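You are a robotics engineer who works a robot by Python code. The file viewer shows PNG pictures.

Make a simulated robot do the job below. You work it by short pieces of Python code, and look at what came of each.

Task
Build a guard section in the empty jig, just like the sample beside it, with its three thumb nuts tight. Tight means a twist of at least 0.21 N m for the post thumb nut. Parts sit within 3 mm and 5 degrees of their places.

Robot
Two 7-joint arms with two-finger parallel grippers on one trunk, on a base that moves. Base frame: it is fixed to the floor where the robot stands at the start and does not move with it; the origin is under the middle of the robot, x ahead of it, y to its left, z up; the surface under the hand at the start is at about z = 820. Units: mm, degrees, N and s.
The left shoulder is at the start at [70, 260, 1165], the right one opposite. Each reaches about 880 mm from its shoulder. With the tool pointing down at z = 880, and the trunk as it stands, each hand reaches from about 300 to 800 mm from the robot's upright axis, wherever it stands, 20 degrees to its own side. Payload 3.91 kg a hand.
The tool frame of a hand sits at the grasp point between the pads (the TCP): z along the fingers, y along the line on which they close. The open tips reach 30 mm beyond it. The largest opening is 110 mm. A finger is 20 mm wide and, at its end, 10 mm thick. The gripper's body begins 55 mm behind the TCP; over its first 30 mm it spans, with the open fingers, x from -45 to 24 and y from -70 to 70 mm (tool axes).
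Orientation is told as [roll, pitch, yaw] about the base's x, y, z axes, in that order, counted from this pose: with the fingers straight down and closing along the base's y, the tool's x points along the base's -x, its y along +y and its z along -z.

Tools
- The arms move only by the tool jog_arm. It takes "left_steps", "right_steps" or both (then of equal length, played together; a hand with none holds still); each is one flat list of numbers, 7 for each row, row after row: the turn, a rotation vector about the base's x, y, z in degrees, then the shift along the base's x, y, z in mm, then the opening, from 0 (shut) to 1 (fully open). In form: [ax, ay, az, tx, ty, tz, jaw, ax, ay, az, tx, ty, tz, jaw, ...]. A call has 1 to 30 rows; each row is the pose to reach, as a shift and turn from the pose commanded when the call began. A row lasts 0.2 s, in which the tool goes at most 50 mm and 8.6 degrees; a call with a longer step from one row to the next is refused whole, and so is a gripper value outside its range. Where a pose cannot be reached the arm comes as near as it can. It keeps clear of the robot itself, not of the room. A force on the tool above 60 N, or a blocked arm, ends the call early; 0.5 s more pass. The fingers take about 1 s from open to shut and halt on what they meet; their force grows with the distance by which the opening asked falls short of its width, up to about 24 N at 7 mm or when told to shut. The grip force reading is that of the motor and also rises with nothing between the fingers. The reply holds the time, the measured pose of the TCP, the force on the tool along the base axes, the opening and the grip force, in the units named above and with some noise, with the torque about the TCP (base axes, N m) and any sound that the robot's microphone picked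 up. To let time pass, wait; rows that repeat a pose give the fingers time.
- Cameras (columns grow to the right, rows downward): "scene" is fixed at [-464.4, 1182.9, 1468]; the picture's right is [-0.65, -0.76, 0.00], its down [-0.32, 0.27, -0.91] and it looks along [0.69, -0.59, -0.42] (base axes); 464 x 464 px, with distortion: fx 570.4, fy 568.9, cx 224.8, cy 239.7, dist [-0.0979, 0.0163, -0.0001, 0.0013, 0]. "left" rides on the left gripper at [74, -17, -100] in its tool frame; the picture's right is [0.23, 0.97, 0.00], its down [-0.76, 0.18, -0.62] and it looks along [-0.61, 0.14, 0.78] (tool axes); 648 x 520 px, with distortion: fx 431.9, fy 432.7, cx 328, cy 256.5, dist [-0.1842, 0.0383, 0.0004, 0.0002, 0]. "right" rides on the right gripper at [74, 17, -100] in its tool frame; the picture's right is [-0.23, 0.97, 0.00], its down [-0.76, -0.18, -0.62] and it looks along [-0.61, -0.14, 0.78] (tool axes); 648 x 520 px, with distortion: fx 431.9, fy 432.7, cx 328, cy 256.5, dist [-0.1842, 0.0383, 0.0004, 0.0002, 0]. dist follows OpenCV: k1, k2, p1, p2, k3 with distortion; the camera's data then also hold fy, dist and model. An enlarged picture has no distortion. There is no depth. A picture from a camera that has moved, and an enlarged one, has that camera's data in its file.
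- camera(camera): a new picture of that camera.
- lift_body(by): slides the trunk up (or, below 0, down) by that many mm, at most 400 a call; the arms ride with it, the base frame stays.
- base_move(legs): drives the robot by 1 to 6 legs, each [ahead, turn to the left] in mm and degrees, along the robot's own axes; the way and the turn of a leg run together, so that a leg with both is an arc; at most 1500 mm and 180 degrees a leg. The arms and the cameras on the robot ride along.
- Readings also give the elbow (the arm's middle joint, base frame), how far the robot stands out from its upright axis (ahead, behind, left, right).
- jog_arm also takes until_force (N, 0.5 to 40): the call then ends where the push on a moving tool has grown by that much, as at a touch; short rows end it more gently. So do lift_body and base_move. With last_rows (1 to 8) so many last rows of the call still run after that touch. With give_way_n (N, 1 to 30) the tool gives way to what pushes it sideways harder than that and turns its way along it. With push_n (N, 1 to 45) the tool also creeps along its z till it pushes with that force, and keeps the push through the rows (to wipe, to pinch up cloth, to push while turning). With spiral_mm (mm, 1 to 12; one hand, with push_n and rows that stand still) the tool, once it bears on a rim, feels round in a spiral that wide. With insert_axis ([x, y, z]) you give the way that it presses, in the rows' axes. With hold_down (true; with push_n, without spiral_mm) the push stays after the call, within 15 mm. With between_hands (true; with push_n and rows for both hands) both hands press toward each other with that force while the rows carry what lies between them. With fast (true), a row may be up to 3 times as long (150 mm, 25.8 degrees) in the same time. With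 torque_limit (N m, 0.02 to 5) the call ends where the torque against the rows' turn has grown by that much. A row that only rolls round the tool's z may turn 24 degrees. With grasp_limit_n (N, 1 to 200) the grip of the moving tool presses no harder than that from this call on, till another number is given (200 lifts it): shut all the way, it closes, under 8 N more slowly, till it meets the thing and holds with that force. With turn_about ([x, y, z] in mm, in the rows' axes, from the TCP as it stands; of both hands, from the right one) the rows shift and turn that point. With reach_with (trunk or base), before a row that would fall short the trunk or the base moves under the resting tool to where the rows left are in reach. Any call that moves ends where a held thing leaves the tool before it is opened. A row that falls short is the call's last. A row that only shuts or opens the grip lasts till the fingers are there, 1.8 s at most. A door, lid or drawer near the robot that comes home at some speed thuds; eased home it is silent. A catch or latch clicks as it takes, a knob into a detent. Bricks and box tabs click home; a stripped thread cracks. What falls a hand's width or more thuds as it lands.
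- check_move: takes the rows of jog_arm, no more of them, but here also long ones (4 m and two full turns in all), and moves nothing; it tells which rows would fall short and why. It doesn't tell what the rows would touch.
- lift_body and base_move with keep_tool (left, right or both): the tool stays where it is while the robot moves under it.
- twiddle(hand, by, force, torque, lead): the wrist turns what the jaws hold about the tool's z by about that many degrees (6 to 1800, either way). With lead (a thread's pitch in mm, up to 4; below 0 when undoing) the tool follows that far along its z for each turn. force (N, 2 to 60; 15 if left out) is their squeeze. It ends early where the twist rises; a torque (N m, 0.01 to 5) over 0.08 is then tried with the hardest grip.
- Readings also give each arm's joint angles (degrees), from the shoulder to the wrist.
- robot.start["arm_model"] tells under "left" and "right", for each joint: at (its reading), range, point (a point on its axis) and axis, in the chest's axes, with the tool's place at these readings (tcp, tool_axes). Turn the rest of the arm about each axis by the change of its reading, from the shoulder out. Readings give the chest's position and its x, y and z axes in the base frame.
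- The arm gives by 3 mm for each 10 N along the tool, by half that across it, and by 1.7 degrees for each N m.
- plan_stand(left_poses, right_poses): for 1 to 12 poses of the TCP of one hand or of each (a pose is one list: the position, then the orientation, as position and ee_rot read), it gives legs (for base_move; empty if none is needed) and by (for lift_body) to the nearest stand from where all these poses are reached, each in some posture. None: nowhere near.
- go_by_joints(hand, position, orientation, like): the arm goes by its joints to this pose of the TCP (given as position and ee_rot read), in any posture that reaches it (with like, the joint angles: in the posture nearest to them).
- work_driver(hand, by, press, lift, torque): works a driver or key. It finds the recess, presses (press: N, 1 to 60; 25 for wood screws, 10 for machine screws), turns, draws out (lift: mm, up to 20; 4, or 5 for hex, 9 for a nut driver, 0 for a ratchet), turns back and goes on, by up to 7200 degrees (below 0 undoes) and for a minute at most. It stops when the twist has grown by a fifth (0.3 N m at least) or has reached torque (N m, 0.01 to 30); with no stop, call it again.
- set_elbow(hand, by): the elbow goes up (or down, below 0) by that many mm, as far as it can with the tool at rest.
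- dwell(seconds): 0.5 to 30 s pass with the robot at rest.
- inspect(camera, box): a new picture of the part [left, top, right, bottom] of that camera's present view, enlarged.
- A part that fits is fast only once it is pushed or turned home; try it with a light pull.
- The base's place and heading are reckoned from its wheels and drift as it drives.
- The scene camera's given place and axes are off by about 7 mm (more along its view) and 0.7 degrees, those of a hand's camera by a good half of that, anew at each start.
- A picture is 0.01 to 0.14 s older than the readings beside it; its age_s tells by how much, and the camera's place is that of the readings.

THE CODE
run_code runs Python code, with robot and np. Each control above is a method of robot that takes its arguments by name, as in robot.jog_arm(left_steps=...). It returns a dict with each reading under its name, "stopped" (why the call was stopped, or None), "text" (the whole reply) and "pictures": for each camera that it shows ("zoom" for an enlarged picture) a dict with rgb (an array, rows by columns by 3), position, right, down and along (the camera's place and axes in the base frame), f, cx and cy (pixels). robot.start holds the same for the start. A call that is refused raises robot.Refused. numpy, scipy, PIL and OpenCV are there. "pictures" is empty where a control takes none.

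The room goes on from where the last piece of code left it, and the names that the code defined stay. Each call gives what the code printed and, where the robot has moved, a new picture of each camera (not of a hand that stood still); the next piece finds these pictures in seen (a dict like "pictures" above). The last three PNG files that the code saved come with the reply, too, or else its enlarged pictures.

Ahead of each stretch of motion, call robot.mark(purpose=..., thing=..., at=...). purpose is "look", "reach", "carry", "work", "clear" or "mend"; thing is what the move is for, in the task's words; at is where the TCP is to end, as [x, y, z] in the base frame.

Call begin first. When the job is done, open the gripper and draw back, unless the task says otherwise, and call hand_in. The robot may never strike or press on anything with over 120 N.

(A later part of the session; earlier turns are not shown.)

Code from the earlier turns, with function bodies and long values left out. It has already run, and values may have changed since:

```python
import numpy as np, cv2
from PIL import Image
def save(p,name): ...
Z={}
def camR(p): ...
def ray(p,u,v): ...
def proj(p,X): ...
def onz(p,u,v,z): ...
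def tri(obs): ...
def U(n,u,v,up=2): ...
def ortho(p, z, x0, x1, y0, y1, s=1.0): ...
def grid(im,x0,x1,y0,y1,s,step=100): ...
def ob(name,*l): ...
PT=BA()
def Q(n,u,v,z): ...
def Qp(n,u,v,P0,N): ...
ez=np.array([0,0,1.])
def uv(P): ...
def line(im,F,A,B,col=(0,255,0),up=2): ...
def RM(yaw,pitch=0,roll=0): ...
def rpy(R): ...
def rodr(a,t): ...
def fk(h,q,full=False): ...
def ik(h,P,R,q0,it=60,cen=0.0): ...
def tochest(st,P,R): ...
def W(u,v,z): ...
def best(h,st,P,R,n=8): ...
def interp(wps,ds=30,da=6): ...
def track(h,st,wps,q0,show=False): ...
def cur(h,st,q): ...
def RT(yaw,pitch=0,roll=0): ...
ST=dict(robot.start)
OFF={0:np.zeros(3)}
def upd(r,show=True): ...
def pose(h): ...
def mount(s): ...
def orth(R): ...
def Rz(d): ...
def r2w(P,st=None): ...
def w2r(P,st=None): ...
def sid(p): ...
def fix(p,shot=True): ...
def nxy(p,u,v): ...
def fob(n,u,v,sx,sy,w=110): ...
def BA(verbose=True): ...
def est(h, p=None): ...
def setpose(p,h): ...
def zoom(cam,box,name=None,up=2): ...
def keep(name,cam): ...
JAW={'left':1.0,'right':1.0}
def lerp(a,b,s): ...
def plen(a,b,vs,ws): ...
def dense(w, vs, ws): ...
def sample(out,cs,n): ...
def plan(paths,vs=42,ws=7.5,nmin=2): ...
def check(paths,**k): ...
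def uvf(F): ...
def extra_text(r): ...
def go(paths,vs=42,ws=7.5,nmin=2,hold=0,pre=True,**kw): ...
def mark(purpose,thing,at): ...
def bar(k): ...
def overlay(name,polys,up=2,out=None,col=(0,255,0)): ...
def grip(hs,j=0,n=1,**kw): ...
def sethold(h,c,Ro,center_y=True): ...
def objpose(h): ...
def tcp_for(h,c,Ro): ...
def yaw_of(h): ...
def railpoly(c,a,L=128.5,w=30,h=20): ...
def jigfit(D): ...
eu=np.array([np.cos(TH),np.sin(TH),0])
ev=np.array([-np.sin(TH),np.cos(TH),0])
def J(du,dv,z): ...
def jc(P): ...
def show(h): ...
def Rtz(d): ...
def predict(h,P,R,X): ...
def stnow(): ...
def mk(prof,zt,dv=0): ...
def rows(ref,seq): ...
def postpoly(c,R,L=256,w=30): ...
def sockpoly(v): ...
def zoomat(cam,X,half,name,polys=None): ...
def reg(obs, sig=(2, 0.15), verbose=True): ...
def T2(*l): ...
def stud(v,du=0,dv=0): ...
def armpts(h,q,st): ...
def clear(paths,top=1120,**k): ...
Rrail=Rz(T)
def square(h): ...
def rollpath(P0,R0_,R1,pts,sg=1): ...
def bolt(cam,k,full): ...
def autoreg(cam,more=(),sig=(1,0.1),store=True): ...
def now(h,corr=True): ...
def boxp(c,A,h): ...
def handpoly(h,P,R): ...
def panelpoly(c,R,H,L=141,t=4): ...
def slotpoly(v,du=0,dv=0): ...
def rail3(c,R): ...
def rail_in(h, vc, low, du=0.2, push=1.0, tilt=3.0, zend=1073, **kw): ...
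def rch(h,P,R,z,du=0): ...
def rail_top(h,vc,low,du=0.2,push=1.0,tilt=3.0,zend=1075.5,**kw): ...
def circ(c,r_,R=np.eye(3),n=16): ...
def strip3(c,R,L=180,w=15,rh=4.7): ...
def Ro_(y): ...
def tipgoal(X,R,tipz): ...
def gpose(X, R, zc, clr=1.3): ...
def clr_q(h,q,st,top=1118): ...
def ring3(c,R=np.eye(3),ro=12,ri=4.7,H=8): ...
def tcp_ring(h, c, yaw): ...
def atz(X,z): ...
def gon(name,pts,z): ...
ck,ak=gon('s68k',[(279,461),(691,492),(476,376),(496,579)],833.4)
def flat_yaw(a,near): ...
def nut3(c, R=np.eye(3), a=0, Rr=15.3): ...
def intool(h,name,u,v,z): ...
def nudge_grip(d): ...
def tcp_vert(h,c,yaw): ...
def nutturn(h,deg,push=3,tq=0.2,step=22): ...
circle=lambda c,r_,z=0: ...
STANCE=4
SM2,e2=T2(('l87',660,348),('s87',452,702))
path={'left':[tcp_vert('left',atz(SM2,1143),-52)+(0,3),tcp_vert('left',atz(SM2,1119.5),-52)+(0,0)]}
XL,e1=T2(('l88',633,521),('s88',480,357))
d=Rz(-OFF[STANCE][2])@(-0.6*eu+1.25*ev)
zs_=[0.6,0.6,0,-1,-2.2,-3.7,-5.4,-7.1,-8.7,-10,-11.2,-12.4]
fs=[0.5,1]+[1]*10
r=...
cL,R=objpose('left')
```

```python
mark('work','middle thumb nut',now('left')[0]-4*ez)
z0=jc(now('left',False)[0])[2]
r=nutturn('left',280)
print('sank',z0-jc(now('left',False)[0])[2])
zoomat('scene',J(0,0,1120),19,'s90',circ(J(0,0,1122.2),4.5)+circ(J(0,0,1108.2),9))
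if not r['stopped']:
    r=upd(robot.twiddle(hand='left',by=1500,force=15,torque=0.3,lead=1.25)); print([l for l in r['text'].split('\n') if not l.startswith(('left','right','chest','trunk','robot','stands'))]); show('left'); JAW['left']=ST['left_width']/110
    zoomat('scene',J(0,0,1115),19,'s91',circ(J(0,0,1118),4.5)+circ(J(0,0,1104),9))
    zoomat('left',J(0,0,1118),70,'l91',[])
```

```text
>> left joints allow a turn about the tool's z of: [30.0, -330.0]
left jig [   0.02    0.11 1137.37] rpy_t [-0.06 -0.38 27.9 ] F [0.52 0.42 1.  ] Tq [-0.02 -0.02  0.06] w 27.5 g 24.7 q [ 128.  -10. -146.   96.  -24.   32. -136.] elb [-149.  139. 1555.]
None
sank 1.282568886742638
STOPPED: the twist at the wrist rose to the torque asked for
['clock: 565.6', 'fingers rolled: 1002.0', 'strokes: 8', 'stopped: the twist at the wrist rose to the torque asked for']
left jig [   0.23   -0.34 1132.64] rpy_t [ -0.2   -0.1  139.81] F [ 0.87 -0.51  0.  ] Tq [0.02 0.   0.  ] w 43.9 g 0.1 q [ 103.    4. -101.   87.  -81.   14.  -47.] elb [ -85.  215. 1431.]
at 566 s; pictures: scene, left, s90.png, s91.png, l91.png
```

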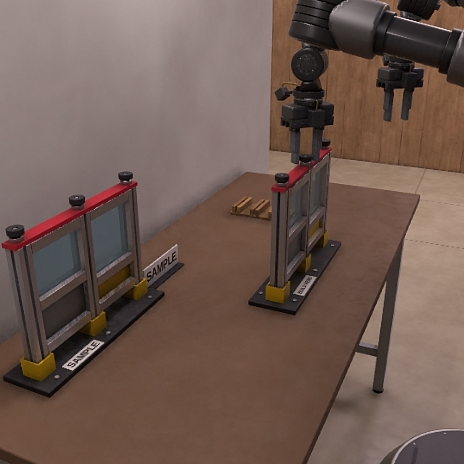

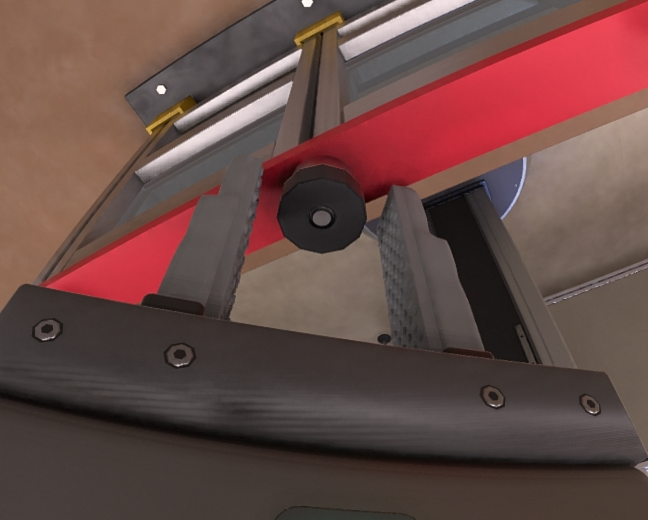

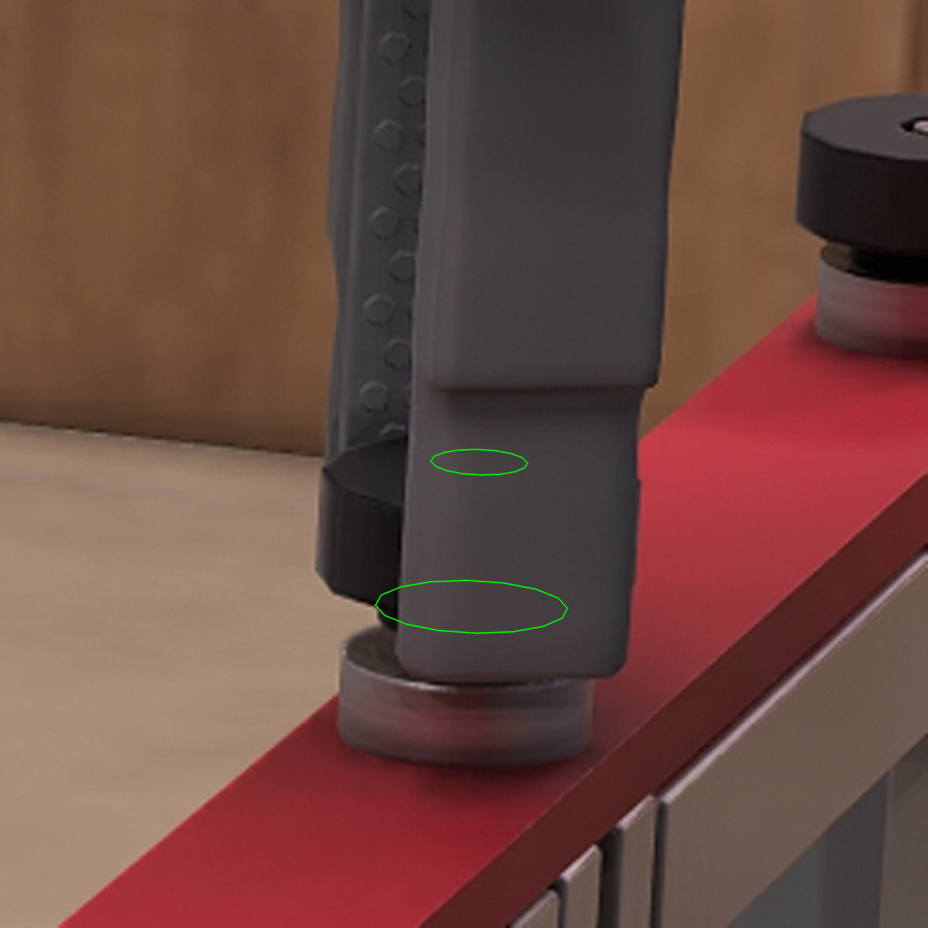

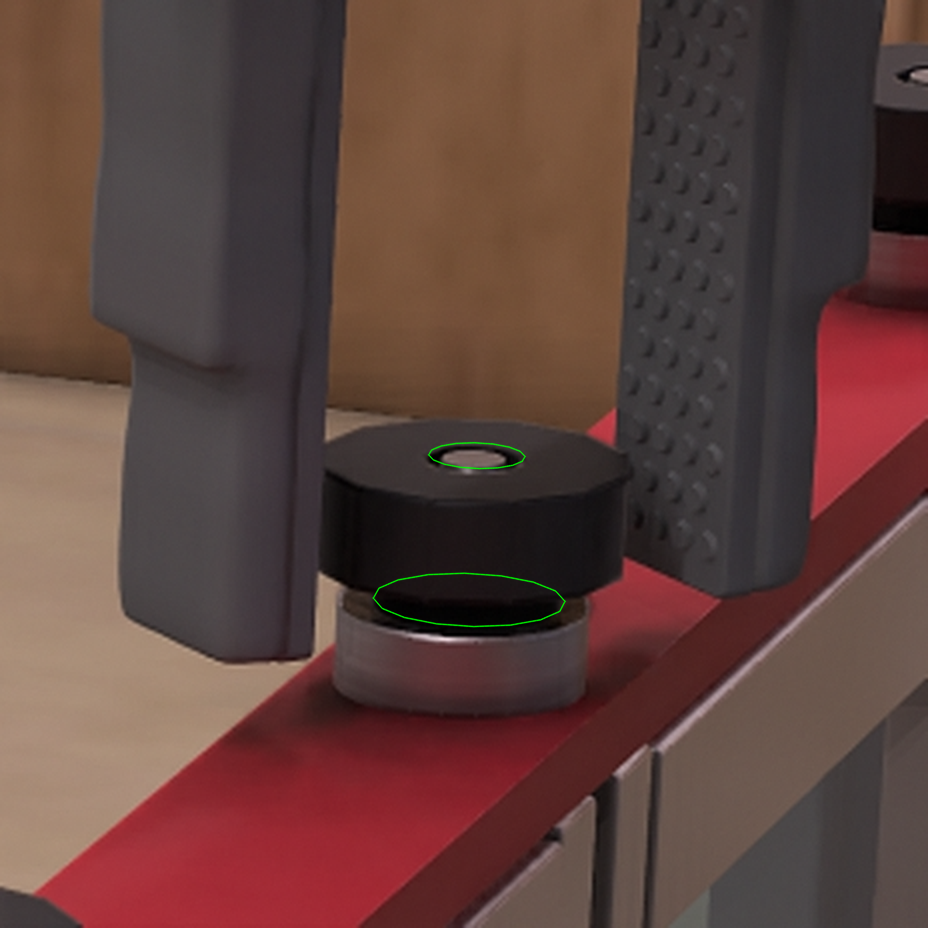

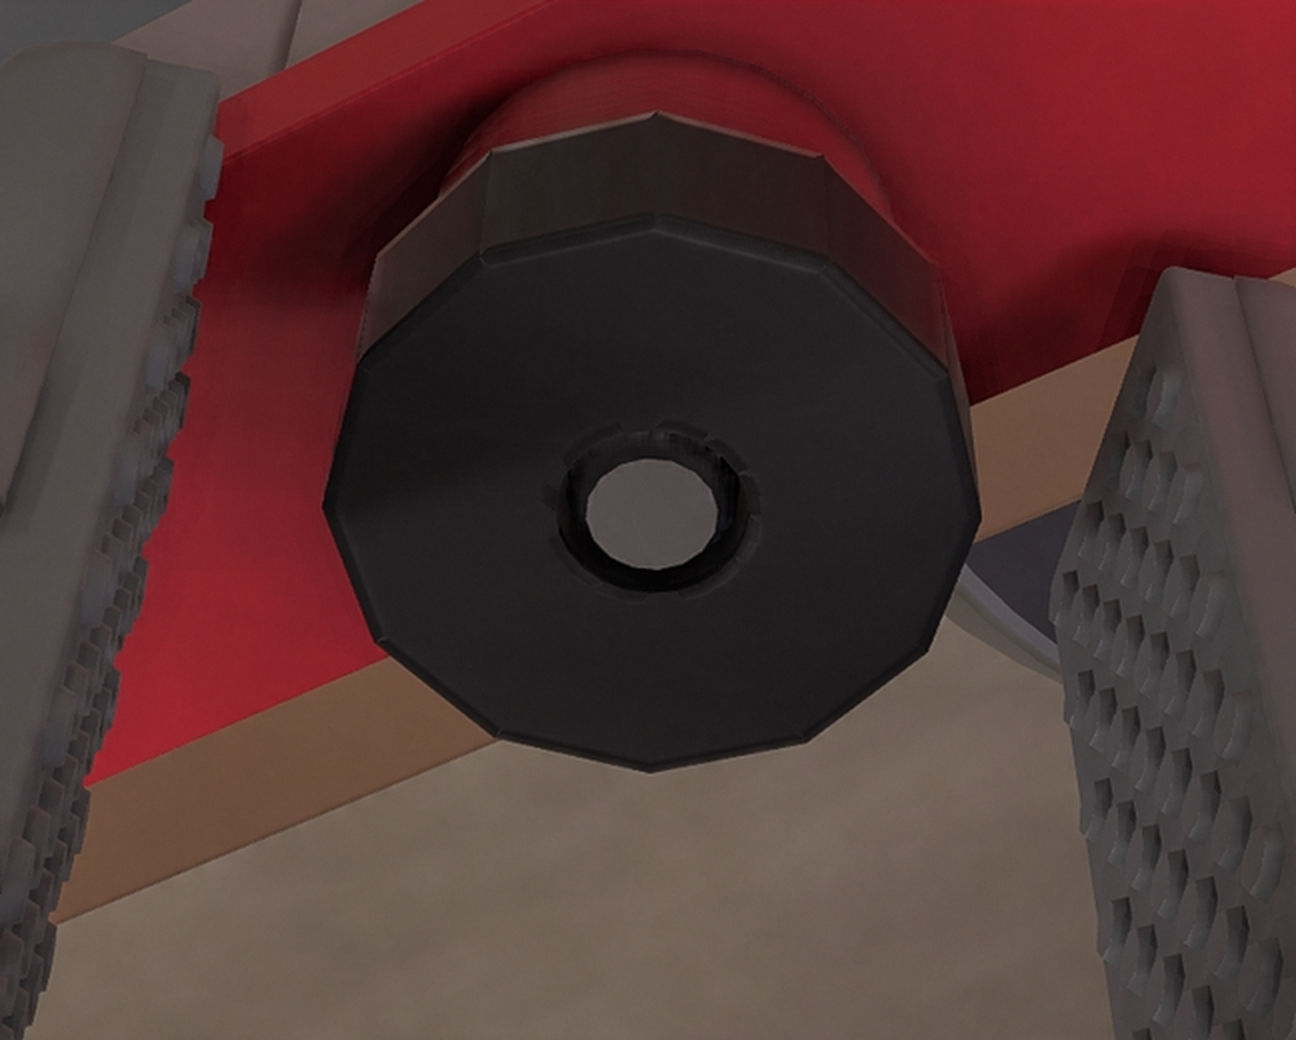

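```python
P,R=now('left'); a=jc(P)
Pend=J(-140,60,1215)
mark('clear','middle thumb nut',Pend)
path={'left':[(P+55*ez,R,0.4,22),(Pend,R,0.6,0)]}
clear(path,vs=30)
r=go(path,vs=30)
def model(o):
    pl=[]
    for v,zs_ in((80,(877,967,1077)),(-80,(877,937,1077))):
        for z in zs_: pl+=[[o+J(-15,v-64,z+s)-J(0,0,0),o+J(-15,v+64,z+s)-J(0,0,0)] for s in(-10,10)]
    for v in(-160,0,160):
        pl+=[[o+J(-15,v+s,867)-J(0,0,0),o+J(-15,v+s,1088)-J(0,0,0)] for s in(-15,15)]+circ(o+J(0,v,1118)-J(0,0,0),15,n=24)
    pl+=boxp(o+J(0,0,1092)-J(0,0,0),Rrail.T,np.array([15,180,4]))
    return pl
oS=atz(PT['sstudM'],0)
zoomat('scene',J(0,0,965),90,'fin_build',model(J(0,0,0)))
zoomat('scene',oS+965*ez,112,'fin_sample',model(oS))
zoom('scene',[0,120,345,464],'fin_all')
```

```text
left clearance (118, 'ring', 'row', 0, 'post', np.int64(0)) ik err 0.0 q end [ 124.   15. -104.  128.  -66.   24.  -17.] J5 [-169.   71. 1476.]
9 rows: every row is in reach
  >> left joints allow a turn about the tool's z of: [150.0, -180.0]
left jig [-139.47   59.8  1216.36] rpy_t [ -0.32  -0.15 139.82] F [0.22 0.23 0.5 ] Tq [ 0.03 -0.01 -0.01] w 66.0 g 0.0 q [122.  15. -99. 128. -70.  24. -16.] elb [-135.  296. 1537.]
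at 568 s; pictures: scene, left, fin_build.png, fin_sample.png, fin_all.png
```

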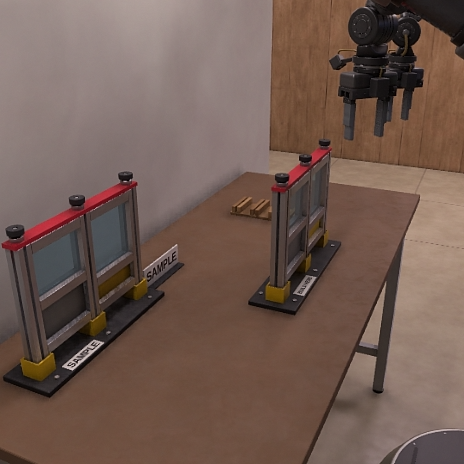

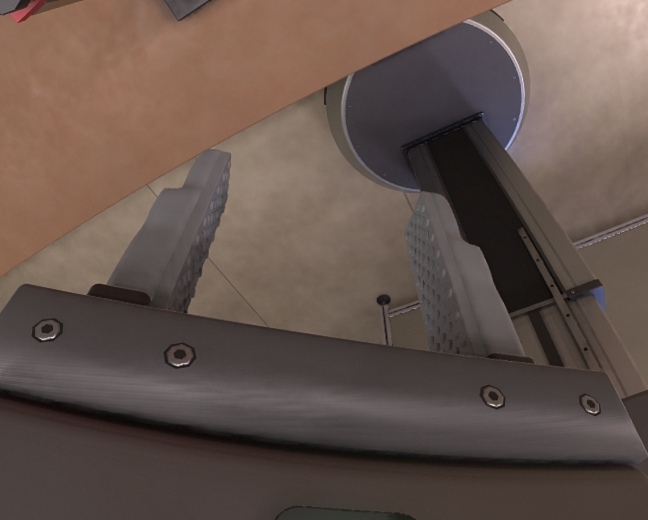

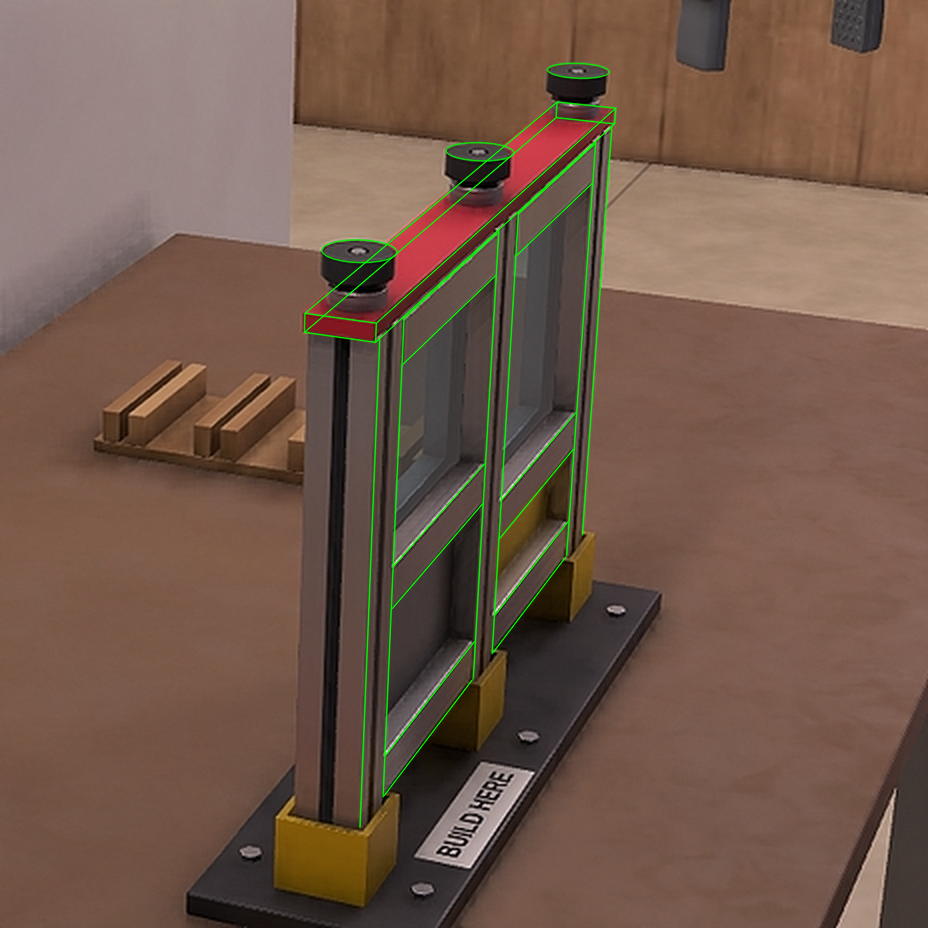

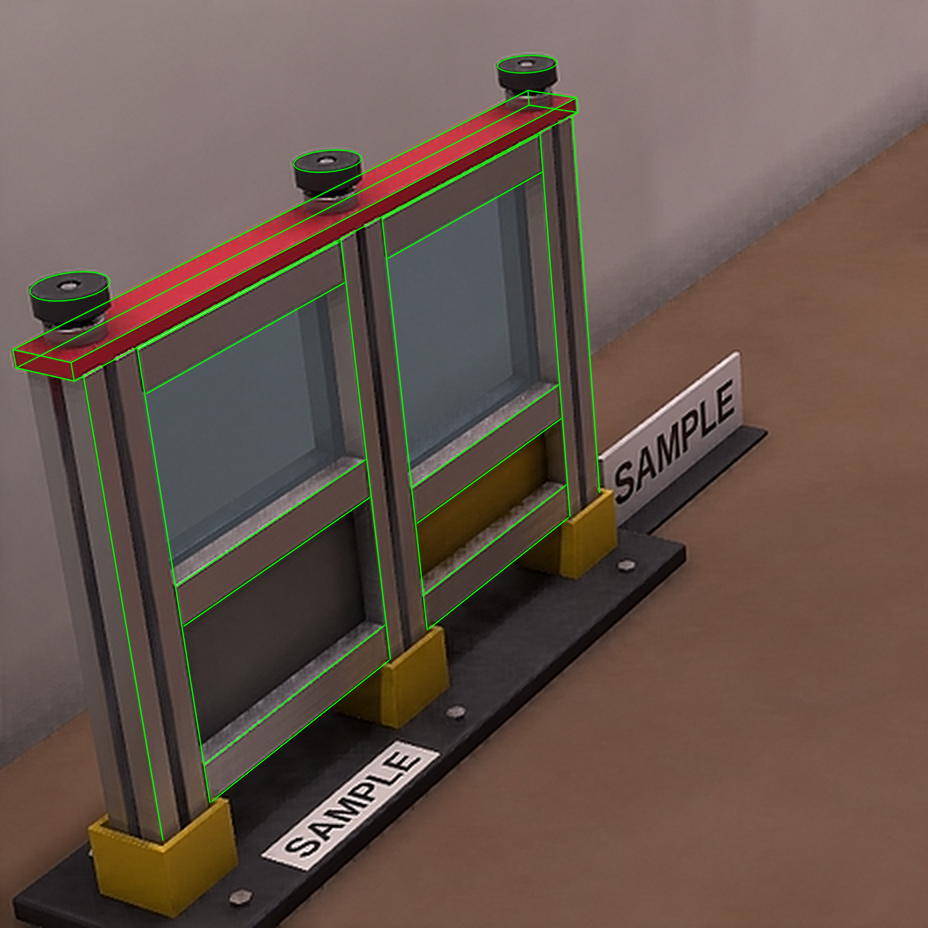

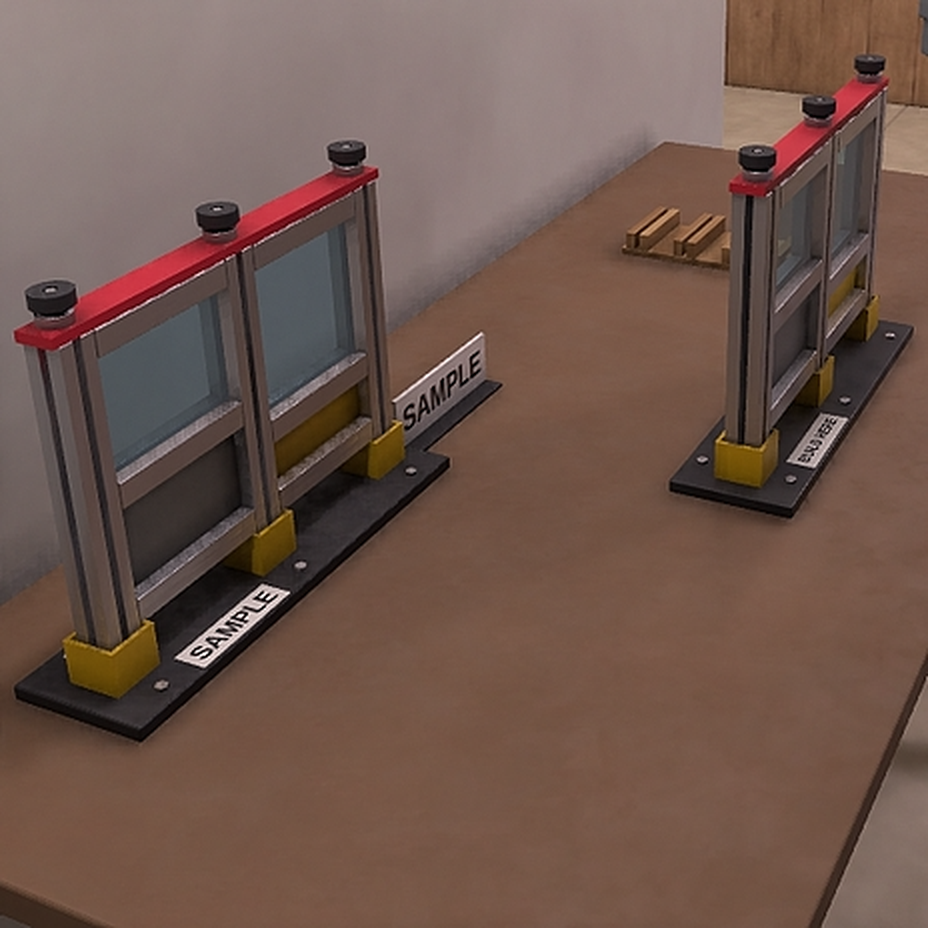

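```python
zoomat('scene',J(0,160,1115),20,'fL',[]); zoomat('scene',J(0,0,1115),19,'fM',[]); zoomat('scene',J(0,-160,1115),18,'fR',[])
top=np.hstack([Z[n]['rgb'] for n in('s78','s91','s83')]); bot=np.hstack([Z[n]['rgb'] for n in('fL','fM','fR')])
import os
for n in('fL','fM','fR'): os.remove(n+'.png')
Image.fromarray(np.vstack([top,bot])).save('nuts_then_now.png')
```

```text
at 568 s; pictures: nuts_then_now.png
```

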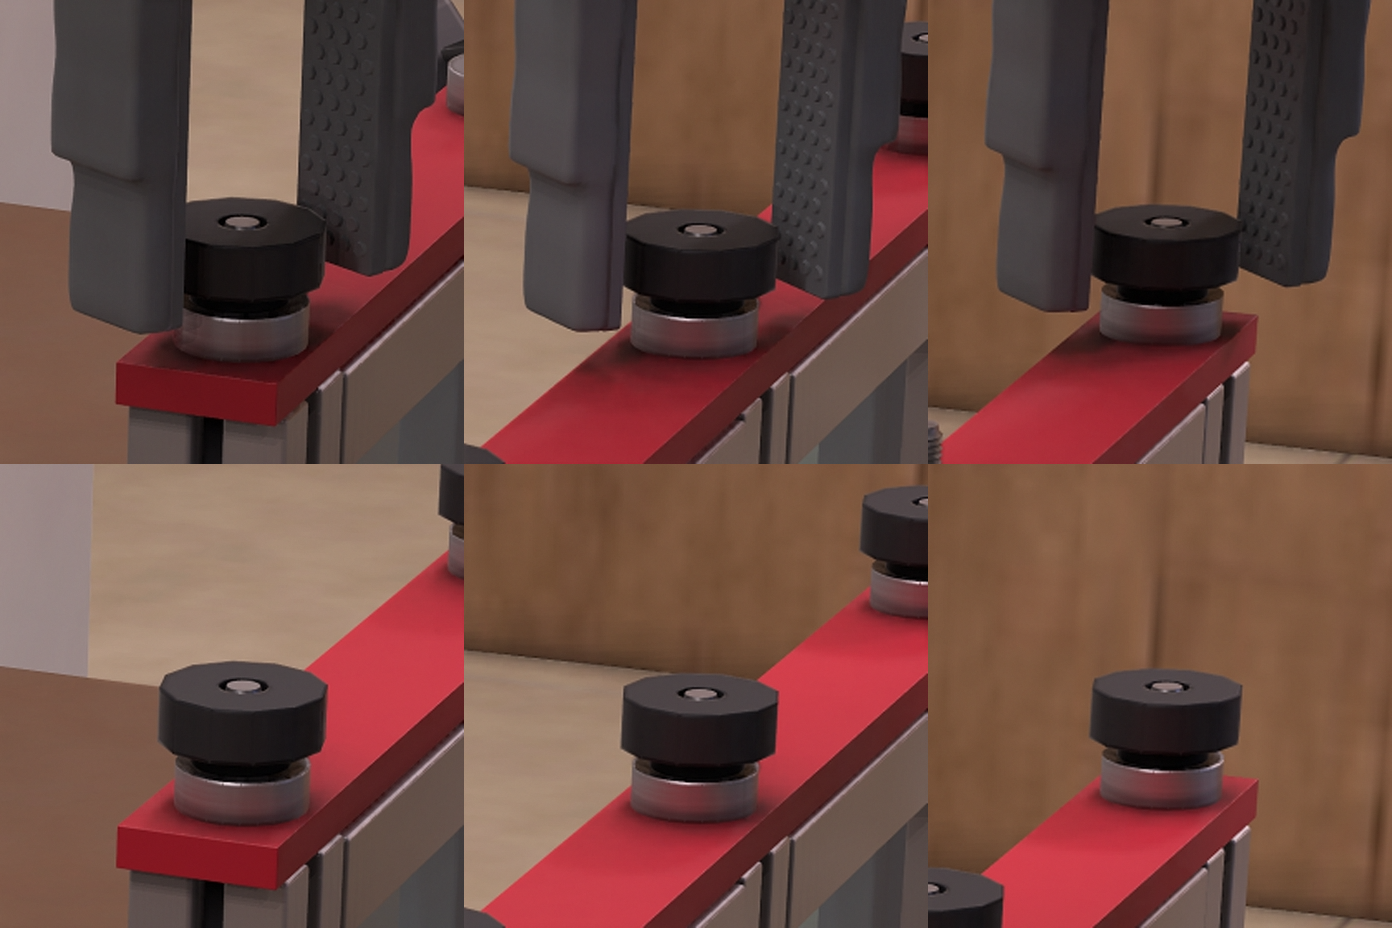

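Request:
hand_in()

```text
Handed in.
```

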